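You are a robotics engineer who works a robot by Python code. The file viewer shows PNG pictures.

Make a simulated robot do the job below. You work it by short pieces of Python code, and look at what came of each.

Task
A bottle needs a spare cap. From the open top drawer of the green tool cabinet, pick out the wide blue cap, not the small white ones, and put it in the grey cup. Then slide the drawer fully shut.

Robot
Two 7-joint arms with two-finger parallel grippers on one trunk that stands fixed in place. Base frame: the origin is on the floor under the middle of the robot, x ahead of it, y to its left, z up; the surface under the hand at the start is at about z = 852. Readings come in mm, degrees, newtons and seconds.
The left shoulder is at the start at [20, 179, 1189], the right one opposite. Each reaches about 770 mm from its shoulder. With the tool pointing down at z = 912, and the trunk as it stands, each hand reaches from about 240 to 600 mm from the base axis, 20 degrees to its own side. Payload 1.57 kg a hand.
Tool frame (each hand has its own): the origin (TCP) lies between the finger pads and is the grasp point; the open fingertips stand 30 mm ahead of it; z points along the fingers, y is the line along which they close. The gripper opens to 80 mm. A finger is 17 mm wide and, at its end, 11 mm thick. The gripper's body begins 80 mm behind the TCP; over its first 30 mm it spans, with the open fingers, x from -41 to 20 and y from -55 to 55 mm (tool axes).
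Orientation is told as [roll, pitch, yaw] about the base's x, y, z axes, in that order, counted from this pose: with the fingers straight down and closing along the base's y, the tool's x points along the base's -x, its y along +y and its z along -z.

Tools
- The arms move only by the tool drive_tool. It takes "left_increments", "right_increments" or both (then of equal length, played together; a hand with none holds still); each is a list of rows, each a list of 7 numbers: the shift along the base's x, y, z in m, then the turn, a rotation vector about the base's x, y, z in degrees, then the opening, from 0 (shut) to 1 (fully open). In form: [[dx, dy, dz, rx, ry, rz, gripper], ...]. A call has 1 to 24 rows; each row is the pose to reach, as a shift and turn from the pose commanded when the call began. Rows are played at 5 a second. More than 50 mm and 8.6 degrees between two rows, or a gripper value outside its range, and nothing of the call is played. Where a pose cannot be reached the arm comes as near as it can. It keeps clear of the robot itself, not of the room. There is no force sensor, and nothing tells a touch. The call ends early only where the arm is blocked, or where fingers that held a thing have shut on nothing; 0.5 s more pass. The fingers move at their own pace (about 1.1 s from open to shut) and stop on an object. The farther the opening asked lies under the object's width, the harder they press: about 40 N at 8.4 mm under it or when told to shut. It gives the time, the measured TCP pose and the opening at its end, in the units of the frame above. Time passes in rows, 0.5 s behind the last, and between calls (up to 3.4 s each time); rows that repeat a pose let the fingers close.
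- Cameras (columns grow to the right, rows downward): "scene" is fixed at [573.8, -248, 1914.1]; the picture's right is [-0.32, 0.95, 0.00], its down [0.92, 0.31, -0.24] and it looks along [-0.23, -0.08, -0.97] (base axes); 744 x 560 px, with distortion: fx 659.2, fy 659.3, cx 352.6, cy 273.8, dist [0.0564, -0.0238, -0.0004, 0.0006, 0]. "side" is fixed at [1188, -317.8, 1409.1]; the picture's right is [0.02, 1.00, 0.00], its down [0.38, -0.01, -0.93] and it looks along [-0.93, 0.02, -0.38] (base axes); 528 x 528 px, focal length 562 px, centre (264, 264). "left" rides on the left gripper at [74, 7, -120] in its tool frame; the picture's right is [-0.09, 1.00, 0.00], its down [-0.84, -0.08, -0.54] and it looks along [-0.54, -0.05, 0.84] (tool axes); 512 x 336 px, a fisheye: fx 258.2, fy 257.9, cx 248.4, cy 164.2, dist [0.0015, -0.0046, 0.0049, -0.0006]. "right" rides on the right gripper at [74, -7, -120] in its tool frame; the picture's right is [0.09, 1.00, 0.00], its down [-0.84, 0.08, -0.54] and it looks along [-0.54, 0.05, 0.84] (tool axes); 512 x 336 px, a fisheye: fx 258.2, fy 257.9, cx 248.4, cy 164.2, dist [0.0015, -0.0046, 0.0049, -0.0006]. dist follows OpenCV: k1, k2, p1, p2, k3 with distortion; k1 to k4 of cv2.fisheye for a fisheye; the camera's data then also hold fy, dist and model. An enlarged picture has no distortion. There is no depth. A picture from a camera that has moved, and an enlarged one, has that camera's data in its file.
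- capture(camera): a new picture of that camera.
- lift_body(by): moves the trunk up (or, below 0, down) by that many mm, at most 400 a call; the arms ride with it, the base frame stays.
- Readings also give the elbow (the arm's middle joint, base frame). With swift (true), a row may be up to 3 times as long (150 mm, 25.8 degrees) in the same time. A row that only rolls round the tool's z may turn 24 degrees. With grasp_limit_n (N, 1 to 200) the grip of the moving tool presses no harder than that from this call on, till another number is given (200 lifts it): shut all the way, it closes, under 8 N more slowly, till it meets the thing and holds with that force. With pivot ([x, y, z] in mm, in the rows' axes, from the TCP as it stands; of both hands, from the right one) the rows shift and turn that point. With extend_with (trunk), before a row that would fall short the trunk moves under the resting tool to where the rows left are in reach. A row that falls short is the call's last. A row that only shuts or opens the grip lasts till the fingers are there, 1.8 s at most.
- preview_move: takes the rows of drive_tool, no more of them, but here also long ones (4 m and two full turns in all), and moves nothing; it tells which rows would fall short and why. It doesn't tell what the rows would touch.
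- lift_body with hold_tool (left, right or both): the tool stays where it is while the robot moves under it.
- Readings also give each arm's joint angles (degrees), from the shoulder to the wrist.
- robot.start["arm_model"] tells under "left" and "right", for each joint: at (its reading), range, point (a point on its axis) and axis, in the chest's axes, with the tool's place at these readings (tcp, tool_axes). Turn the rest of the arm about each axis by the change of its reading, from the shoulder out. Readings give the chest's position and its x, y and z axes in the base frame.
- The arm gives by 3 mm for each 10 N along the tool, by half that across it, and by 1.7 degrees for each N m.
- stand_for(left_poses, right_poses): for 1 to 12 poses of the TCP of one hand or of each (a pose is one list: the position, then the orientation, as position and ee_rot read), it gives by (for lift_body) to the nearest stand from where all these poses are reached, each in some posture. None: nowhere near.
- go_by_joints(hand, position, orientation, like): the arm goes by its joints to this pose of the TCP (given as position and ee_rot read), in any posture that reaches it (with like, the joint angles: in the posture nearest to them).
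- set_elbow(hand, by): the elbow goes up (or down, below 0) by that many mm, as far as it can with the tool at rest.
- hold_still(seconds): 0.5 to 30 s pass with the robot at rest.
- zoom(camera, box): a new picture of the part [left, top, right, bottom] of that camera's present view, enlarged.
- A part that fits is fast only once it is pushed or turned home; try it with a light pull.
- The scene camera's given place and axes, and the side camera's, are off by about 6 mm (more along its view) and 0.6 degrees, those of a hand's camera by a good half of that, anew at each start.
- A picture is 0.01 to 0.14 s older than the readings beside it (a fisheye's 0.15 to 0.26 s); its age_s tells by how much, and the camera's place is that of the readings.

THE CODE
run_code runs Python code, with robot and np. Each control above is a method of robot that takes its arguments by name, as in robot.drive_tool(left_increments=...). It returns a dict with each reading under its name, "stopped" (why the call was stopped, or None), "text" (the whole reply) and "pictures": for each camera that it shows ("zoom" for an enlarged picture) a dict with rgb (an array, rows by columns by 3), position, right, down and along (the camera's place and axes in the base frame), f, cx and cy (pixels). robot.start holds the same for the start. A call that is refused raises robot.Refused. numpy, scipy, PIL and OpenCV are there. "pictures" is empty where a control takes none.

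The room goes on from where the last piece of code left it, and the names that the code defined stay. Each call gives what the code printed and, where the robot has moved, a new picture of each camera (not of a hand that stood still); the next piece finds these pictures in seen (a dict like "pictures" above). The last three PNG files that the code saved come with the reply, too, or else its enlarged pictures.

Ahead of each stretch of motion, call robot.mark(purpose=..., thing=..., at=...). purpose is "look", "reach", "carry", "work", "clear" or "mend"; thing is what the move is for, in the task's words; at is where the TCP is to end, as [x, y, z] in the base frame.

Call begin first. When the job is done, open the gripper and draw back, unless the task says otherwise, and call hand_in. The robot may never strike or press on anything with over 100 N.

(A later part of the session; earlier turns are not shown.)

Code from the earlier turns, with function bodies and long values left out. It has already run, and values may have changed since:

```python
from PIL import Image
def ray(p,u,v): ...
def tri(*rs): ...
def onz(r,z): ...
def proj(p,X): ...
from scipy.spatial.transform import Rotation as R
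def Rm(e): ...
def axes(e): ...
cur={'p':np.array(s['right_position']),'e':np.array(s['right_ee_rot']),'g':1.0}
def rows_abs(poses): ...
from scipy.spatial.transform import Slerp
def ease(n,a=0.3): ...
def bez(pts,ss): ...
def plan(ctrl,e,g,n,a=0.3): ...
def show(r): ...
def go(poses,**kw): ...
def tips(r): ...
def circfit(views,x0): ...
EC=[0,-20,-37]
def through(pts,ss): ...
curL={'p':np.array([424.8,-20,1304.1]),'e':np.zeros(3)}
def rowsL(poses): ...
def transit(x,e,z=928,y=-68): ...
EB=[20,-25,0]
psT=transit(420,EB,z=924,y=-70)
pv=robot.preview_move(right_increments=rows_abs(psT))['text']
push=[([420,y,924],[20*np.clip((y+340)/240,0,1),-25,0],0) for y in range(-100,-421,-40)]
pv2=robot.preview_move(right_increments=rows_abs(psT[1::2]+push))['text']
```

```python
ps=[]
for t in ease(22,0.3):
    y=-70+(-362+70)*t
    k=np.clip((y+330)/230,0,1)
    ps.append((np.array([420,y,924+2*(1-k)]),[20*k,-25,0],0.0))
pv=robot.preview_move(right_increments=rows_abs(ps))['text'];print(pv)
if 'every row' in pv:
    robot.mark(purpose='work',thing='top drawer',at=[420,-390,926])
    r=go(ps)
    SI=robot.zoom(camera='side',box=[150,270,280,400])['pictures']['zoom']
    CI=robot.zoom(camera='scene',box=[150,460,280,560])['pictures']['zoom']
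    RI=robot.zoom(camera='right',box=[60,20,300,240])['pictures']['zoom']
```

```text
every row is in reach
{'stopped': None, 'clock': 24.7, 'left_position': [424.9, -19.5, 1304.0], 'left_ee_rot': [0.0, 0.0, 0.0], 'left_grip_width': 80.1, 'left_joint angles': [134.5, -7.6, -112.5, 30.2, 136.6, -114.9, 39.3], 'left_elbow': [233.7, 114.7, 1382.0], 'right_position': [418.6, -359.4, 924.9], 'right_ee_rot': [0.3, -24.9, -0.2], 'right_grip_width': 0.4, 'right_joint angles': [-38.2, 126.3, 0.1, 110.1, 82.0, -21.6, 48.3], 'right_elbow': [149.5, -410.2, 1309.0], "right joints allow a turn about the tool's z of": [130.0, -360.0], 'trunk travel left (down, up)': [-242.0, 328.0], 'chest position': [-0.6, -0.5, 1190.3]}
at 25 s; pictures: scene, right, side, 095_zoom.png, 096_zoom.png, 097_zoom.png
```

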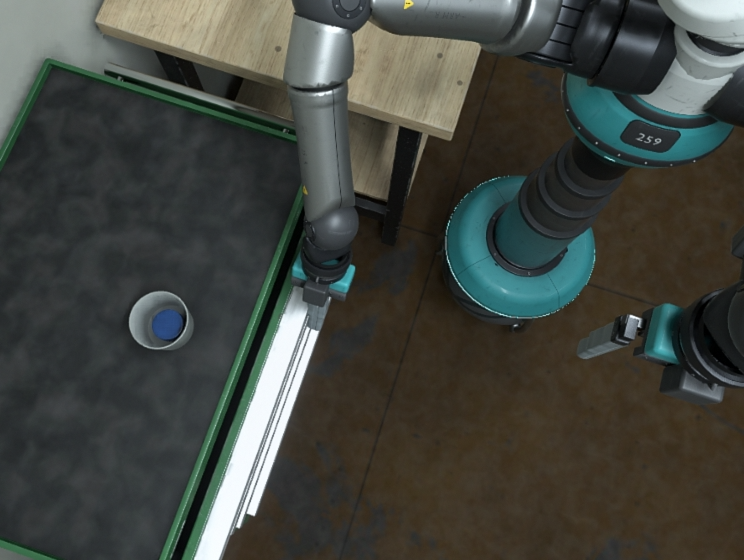

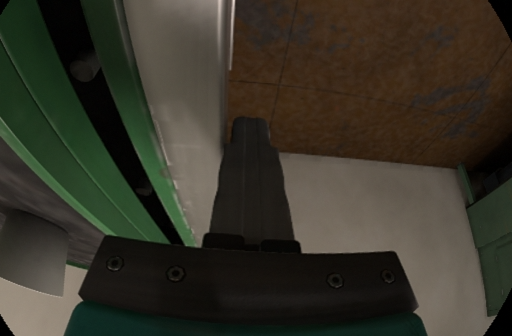

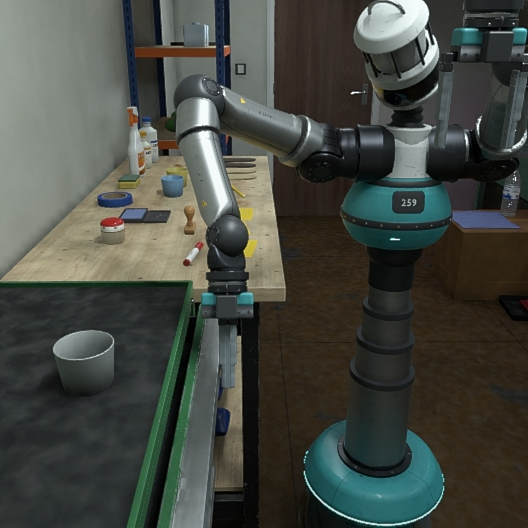

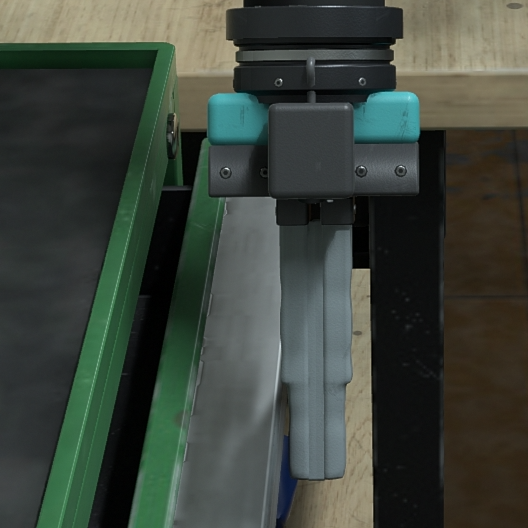

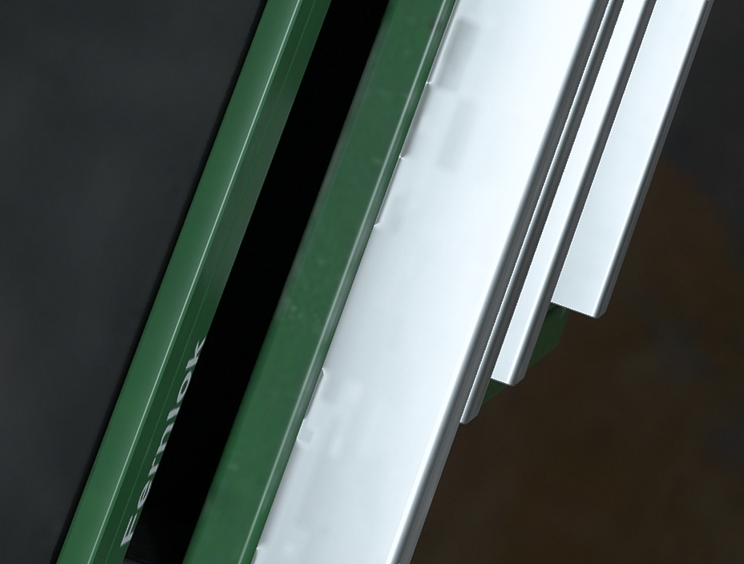

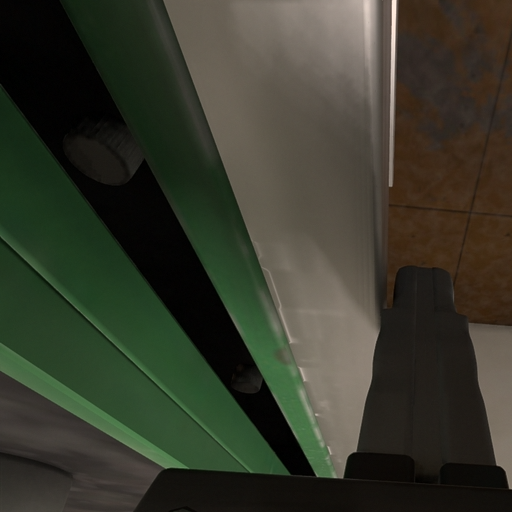

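```python
L0=robot.capture(camera='left')['pictures']['left']
Image.fromarray(L0['rgb']).resize((1024,672),Image.LANCZOS).save('left.png')
LI=robot.zoom(camera='left',box=[85,160,175,245])['pictures']['zoom']
Image.fromarray(LI['rgb']).resize((1024,1024),Image.LANCZOS).save('li.png')
print('top handle edge',onz(ray(CI,604,0),916),onz(ray(CI,410,562),916))
print('green outer',onz(ray(CI,459,0),918),onz(ray(CI,254,562),918),'inner',onz(ray(CI,388,0),920),onz(ray(CI,183,562),920))
print('cab edge',onz(ray(CI,305,0),961),onz(ray(CI,98,562),961),onz(ray(CI,330,0),924))
for u in [(471,423),(517,385),(605,317)]:
    o,d=ray(CI,*u); print([ (o+d*(x-o[0])/d[0]).round(1) for x in (805,812)])
```

```text
top handle edge [ 647.3 -370.7  916. ] [ 787.7 -368.6  916. ]
green outer [ 659.  -405.4  918. ] [ 799.6 -404.7  918. ] inner [ 664.7 -422.2  920. ] [ 804.7 -421.   920. ]
cab edge [ 667.4 -434.1  961. ] [ 801.6 -432.8  961. ] [ 669.  -435.4  924. ]
[array([ 805. , -400.5,  624.8]), array([ 812. , -405.1,  585.8])]
[array([ 805. , -400.9,  532.3]), array([ 812. , -405.5,  490.5])]
[array([ 805. , -400. ,  322.2]), array([ 812. , -404.6,  274. ])]
at 25 s; pictures: left.png, li.png
```

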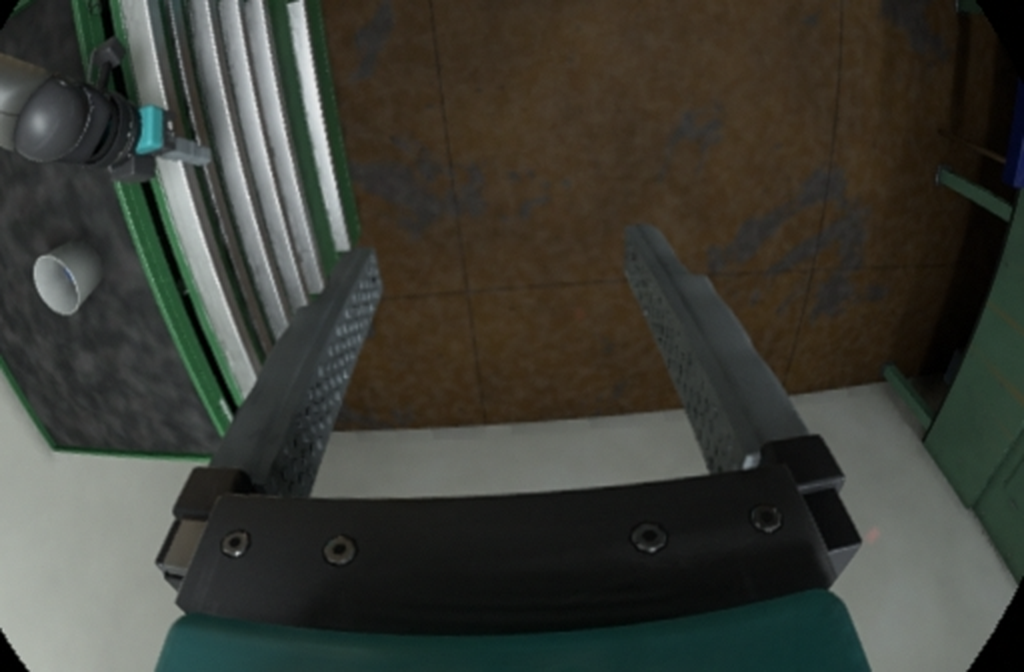

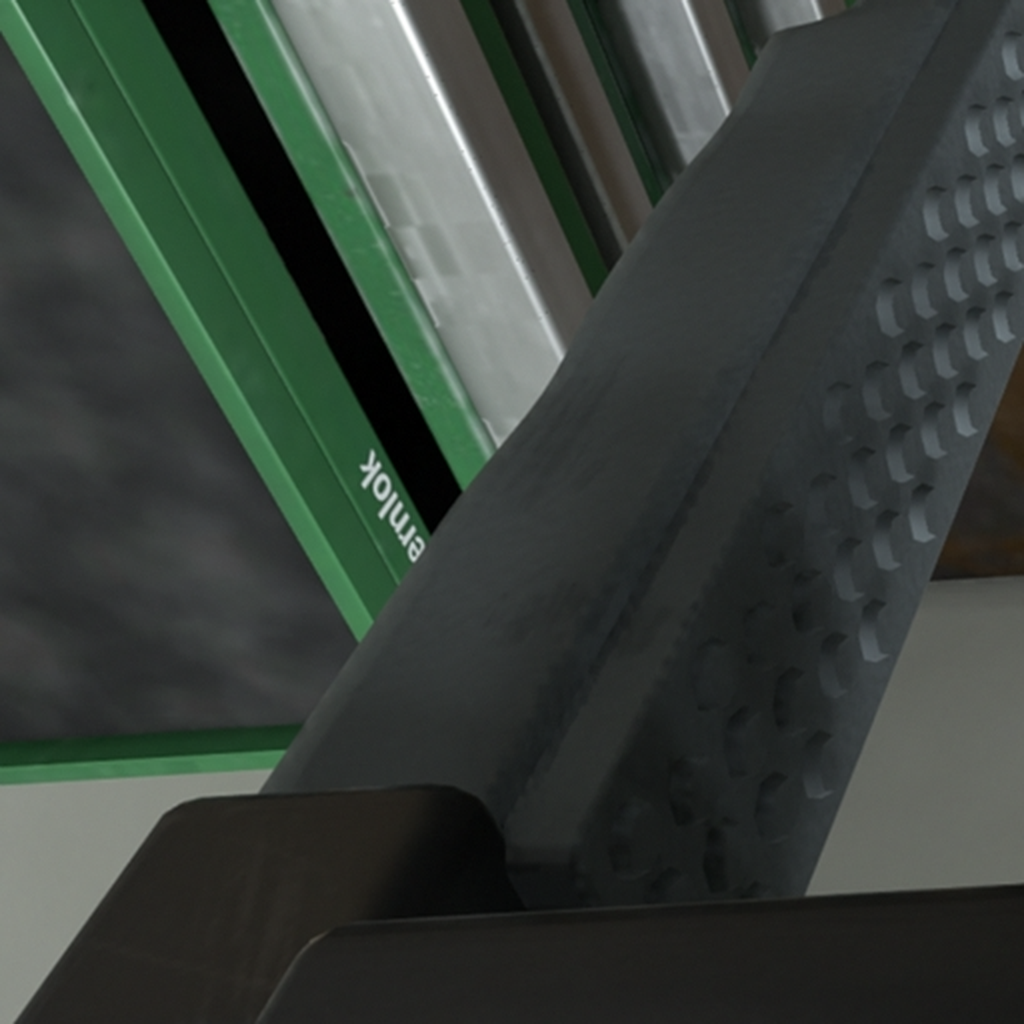

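```python
E2=[0,-25,0]
ps=plan([[420,-394.5,926]],E2,0.0,7,0.35)
robot.mark(purpose='work',thing='top drawer',at=[420,-392,926])
r=go(ps)
SJ=robot.zoom(camera='side',box=[150,270,280,400])['pictures']['zoom']
CJ=robot.zoom(camera='scene',box=[150,460,280,560])['pictures']['zoom']
LJ=robot.zoom(camera='left',box=[70,100,170,200])['pictures']['zoom']
```

```text
{'stopped': None, 'clock': 26.3, 'left_position': [424.4, -17.9, 1304.3], 'left_ee_rot': [-0.1, 0.0, 0.0], 'left_grip_width': 80.1, 'left_joint angles': [134.5, -7.9, -112.5, 29.6, 136.6, -115.2, 39.1], 'left_elbow': [232.9, 112.0, 1382.7], 'right_position': [420.1, -388.2, 925.0], 'right_ee_rot': [0.6, -25.0, -0.2], 'right_grip_width': 0.4, 'right_joint angles': [-36.4, 123.1, -2.0, 105.7, 92.8, -21.5, 33.4], 'right_elbow': [136.4, -423.8, 1299.8], "right joints allow a turn about the tool's z of": [190.0, -200.0], 'trunk travel left (down, up)': [-242.0, 328.0], 'chest position': [-0.5, 0.7, 1188.4]}
at 26 s; pictures: scene, right, side, 102_zoom.png, 103_zoom.png, 104_zoom.png
```

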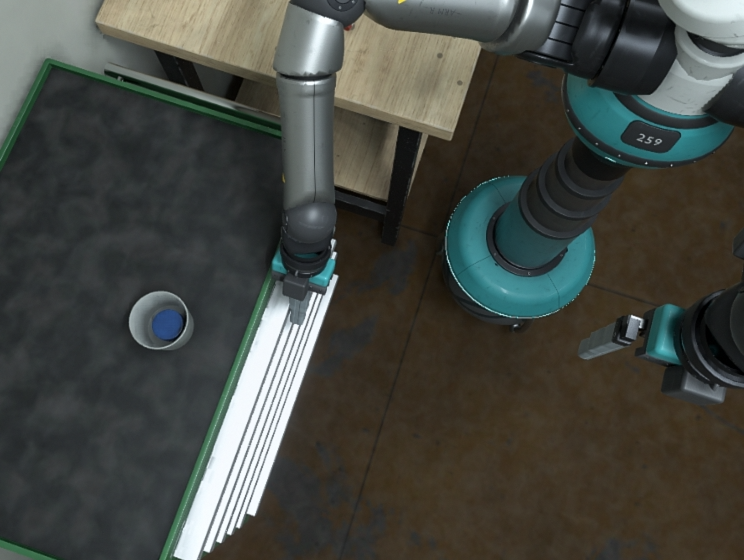

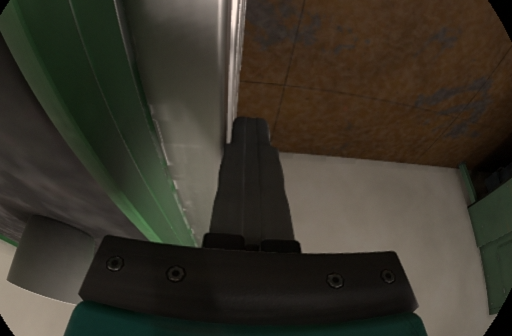

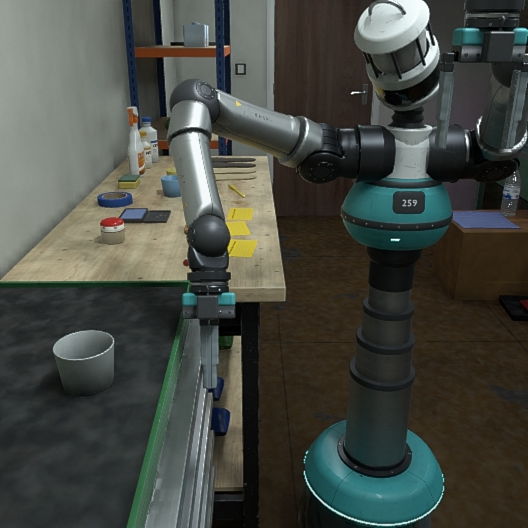

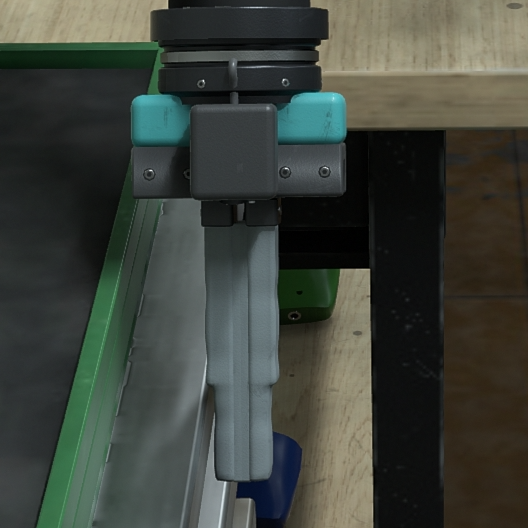

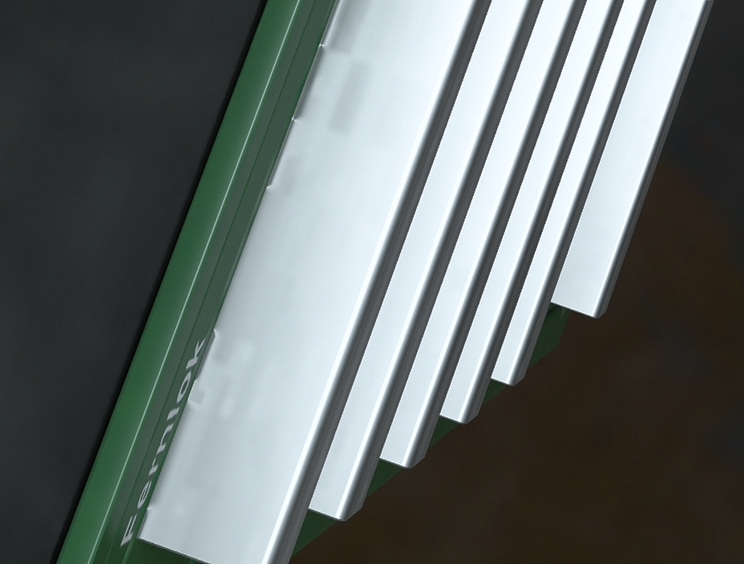

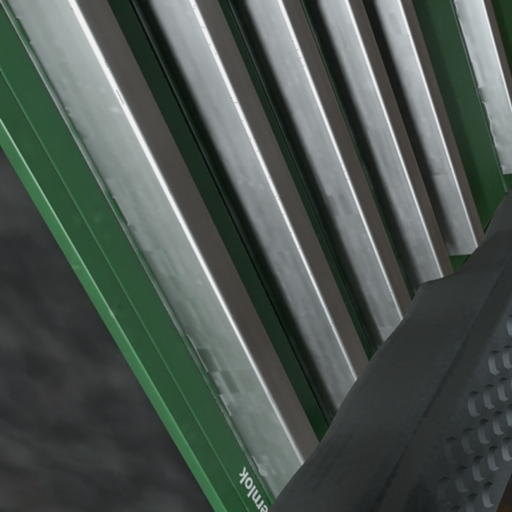

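```python
print('green outer',onz(ray(CJ,337,0),918),onz(ray(CJ,139,540),918))
print('handle edge',onz(ray(CJ,482,0),916),onz(ray(CJ,276,562),916))
CK=robot.zoom(camera='scene',box=[165,500,265,560])['pictures']['zoom']
```

```text
green outer [ 669.  -434.8  918. ] [ 804.  -433.5  918. ]
handle edge [ 657.3 -400.1  916. ] [ 798.3 -399.9  916. ]
at 26 s; pictures: 106_zoom.png
```

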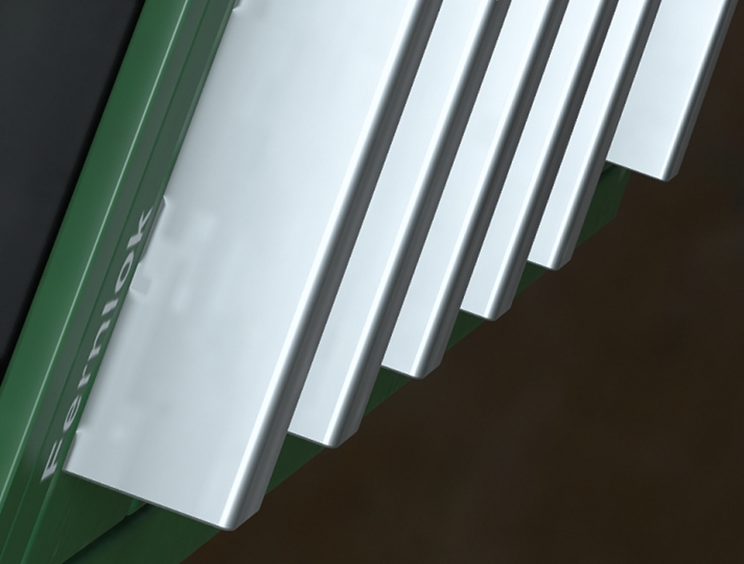

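```python
F=np.array([410,-290,1060.])
ps=plan([[420,-310,945],F],E2,0.0,9,0.35)
ps=[(p,e,1.0 if p[1]>-325 else 0.0) for p,e,g in ps]
pv=robot.preview_move(right_increments=rows_abs(ps))['text'];print(pv)
if 'every row' in pv:
    robot.mark(purpose='clear',thing='top drawer',at=list(F))
    r=go(ps)
    CL=robot.zoom(camera='scene',box=[165,500,265,560])['pictures']['zoom']
    CM=robot.zoom(camera='scene',box=[100,270,220,370])['pictures']['zoom']
    SL=robot.zoom(camera='side',box=[150,260,250,360])['pictures']['zoom']
```

```text
every row is in reach
{'stopped': None, 'clock': 28.4, 'left_position': [424.2, -19.6, 1302.8], 'left_ee_rot': [0.0, 0.0, 0.0], 'left_grip_width': 80.1, 'left_joint angles': [134.5, -7.9, -112.5, 29.5, 136.6, -115.2, 39.1], 'left_elbow': [232.9, 112.0, 1382.7], 'right_position': [407.7, -289.1, 1060.2], 'right_ee_rot': [0.0, -25.2, 0.2], 'right_grip_width': 79.9, 'right_joint angles': [-16.2, 132.0, 6.8, 121.1, 101.2, -40.1, 44.4], 'right_elbow': [102.1, -389.0, 1373.2], "right joints allow a turn about the tool's z of": [140.0, -210.0], 'trunk travel left (down, up)': [-242.0, 328.0], 'chest position': [-0.2, 0.4, 1189.0]}
at 28 s; pictures: scene, right, side, 109_zoom.png, 110_zoom.png, 111_zoom.png
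```

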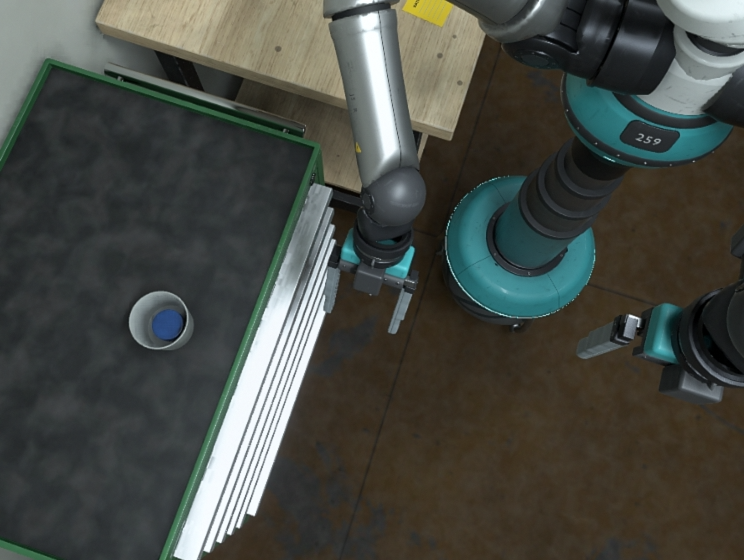

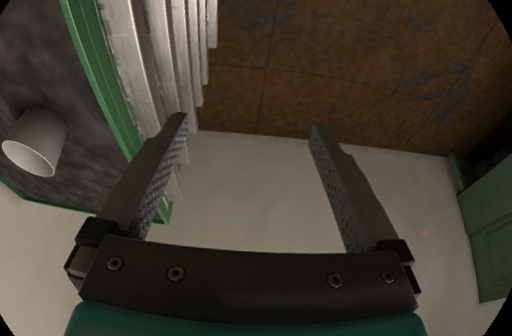

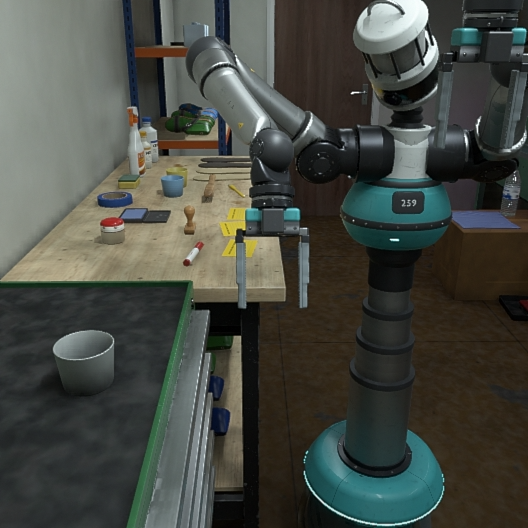

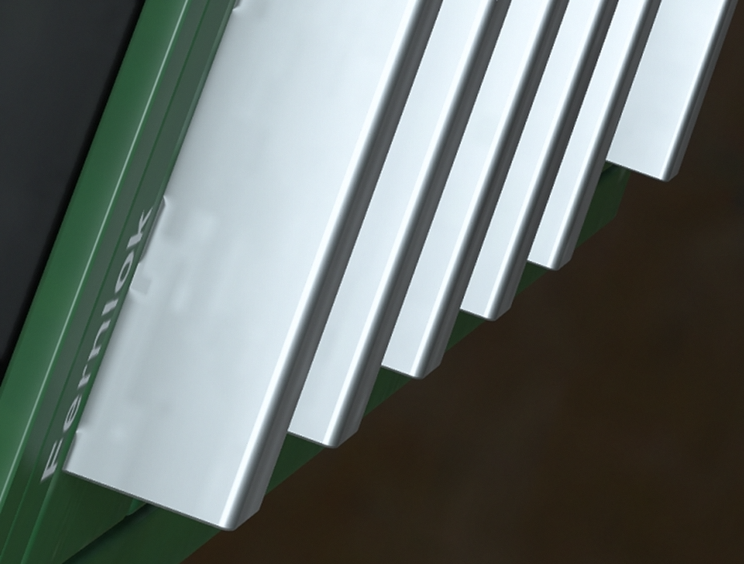

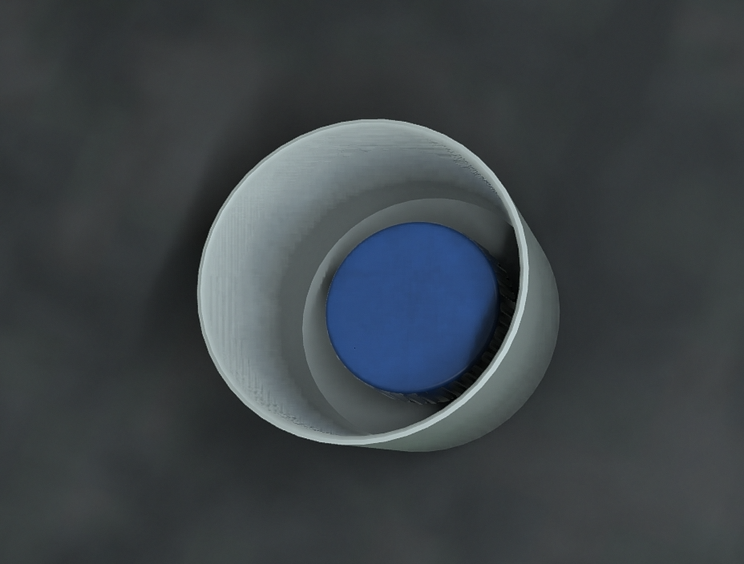

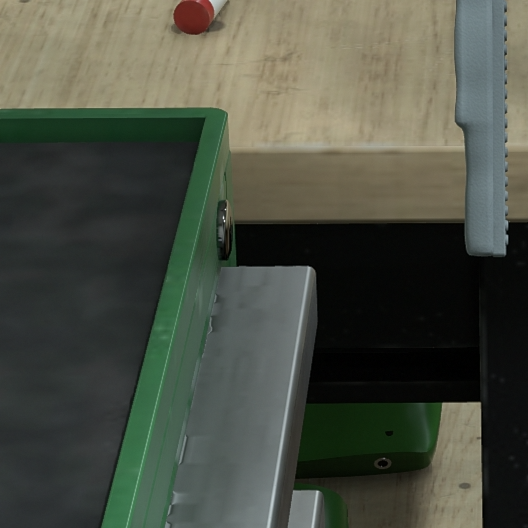

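Request:
hand_in()

```text
Handed in.
```

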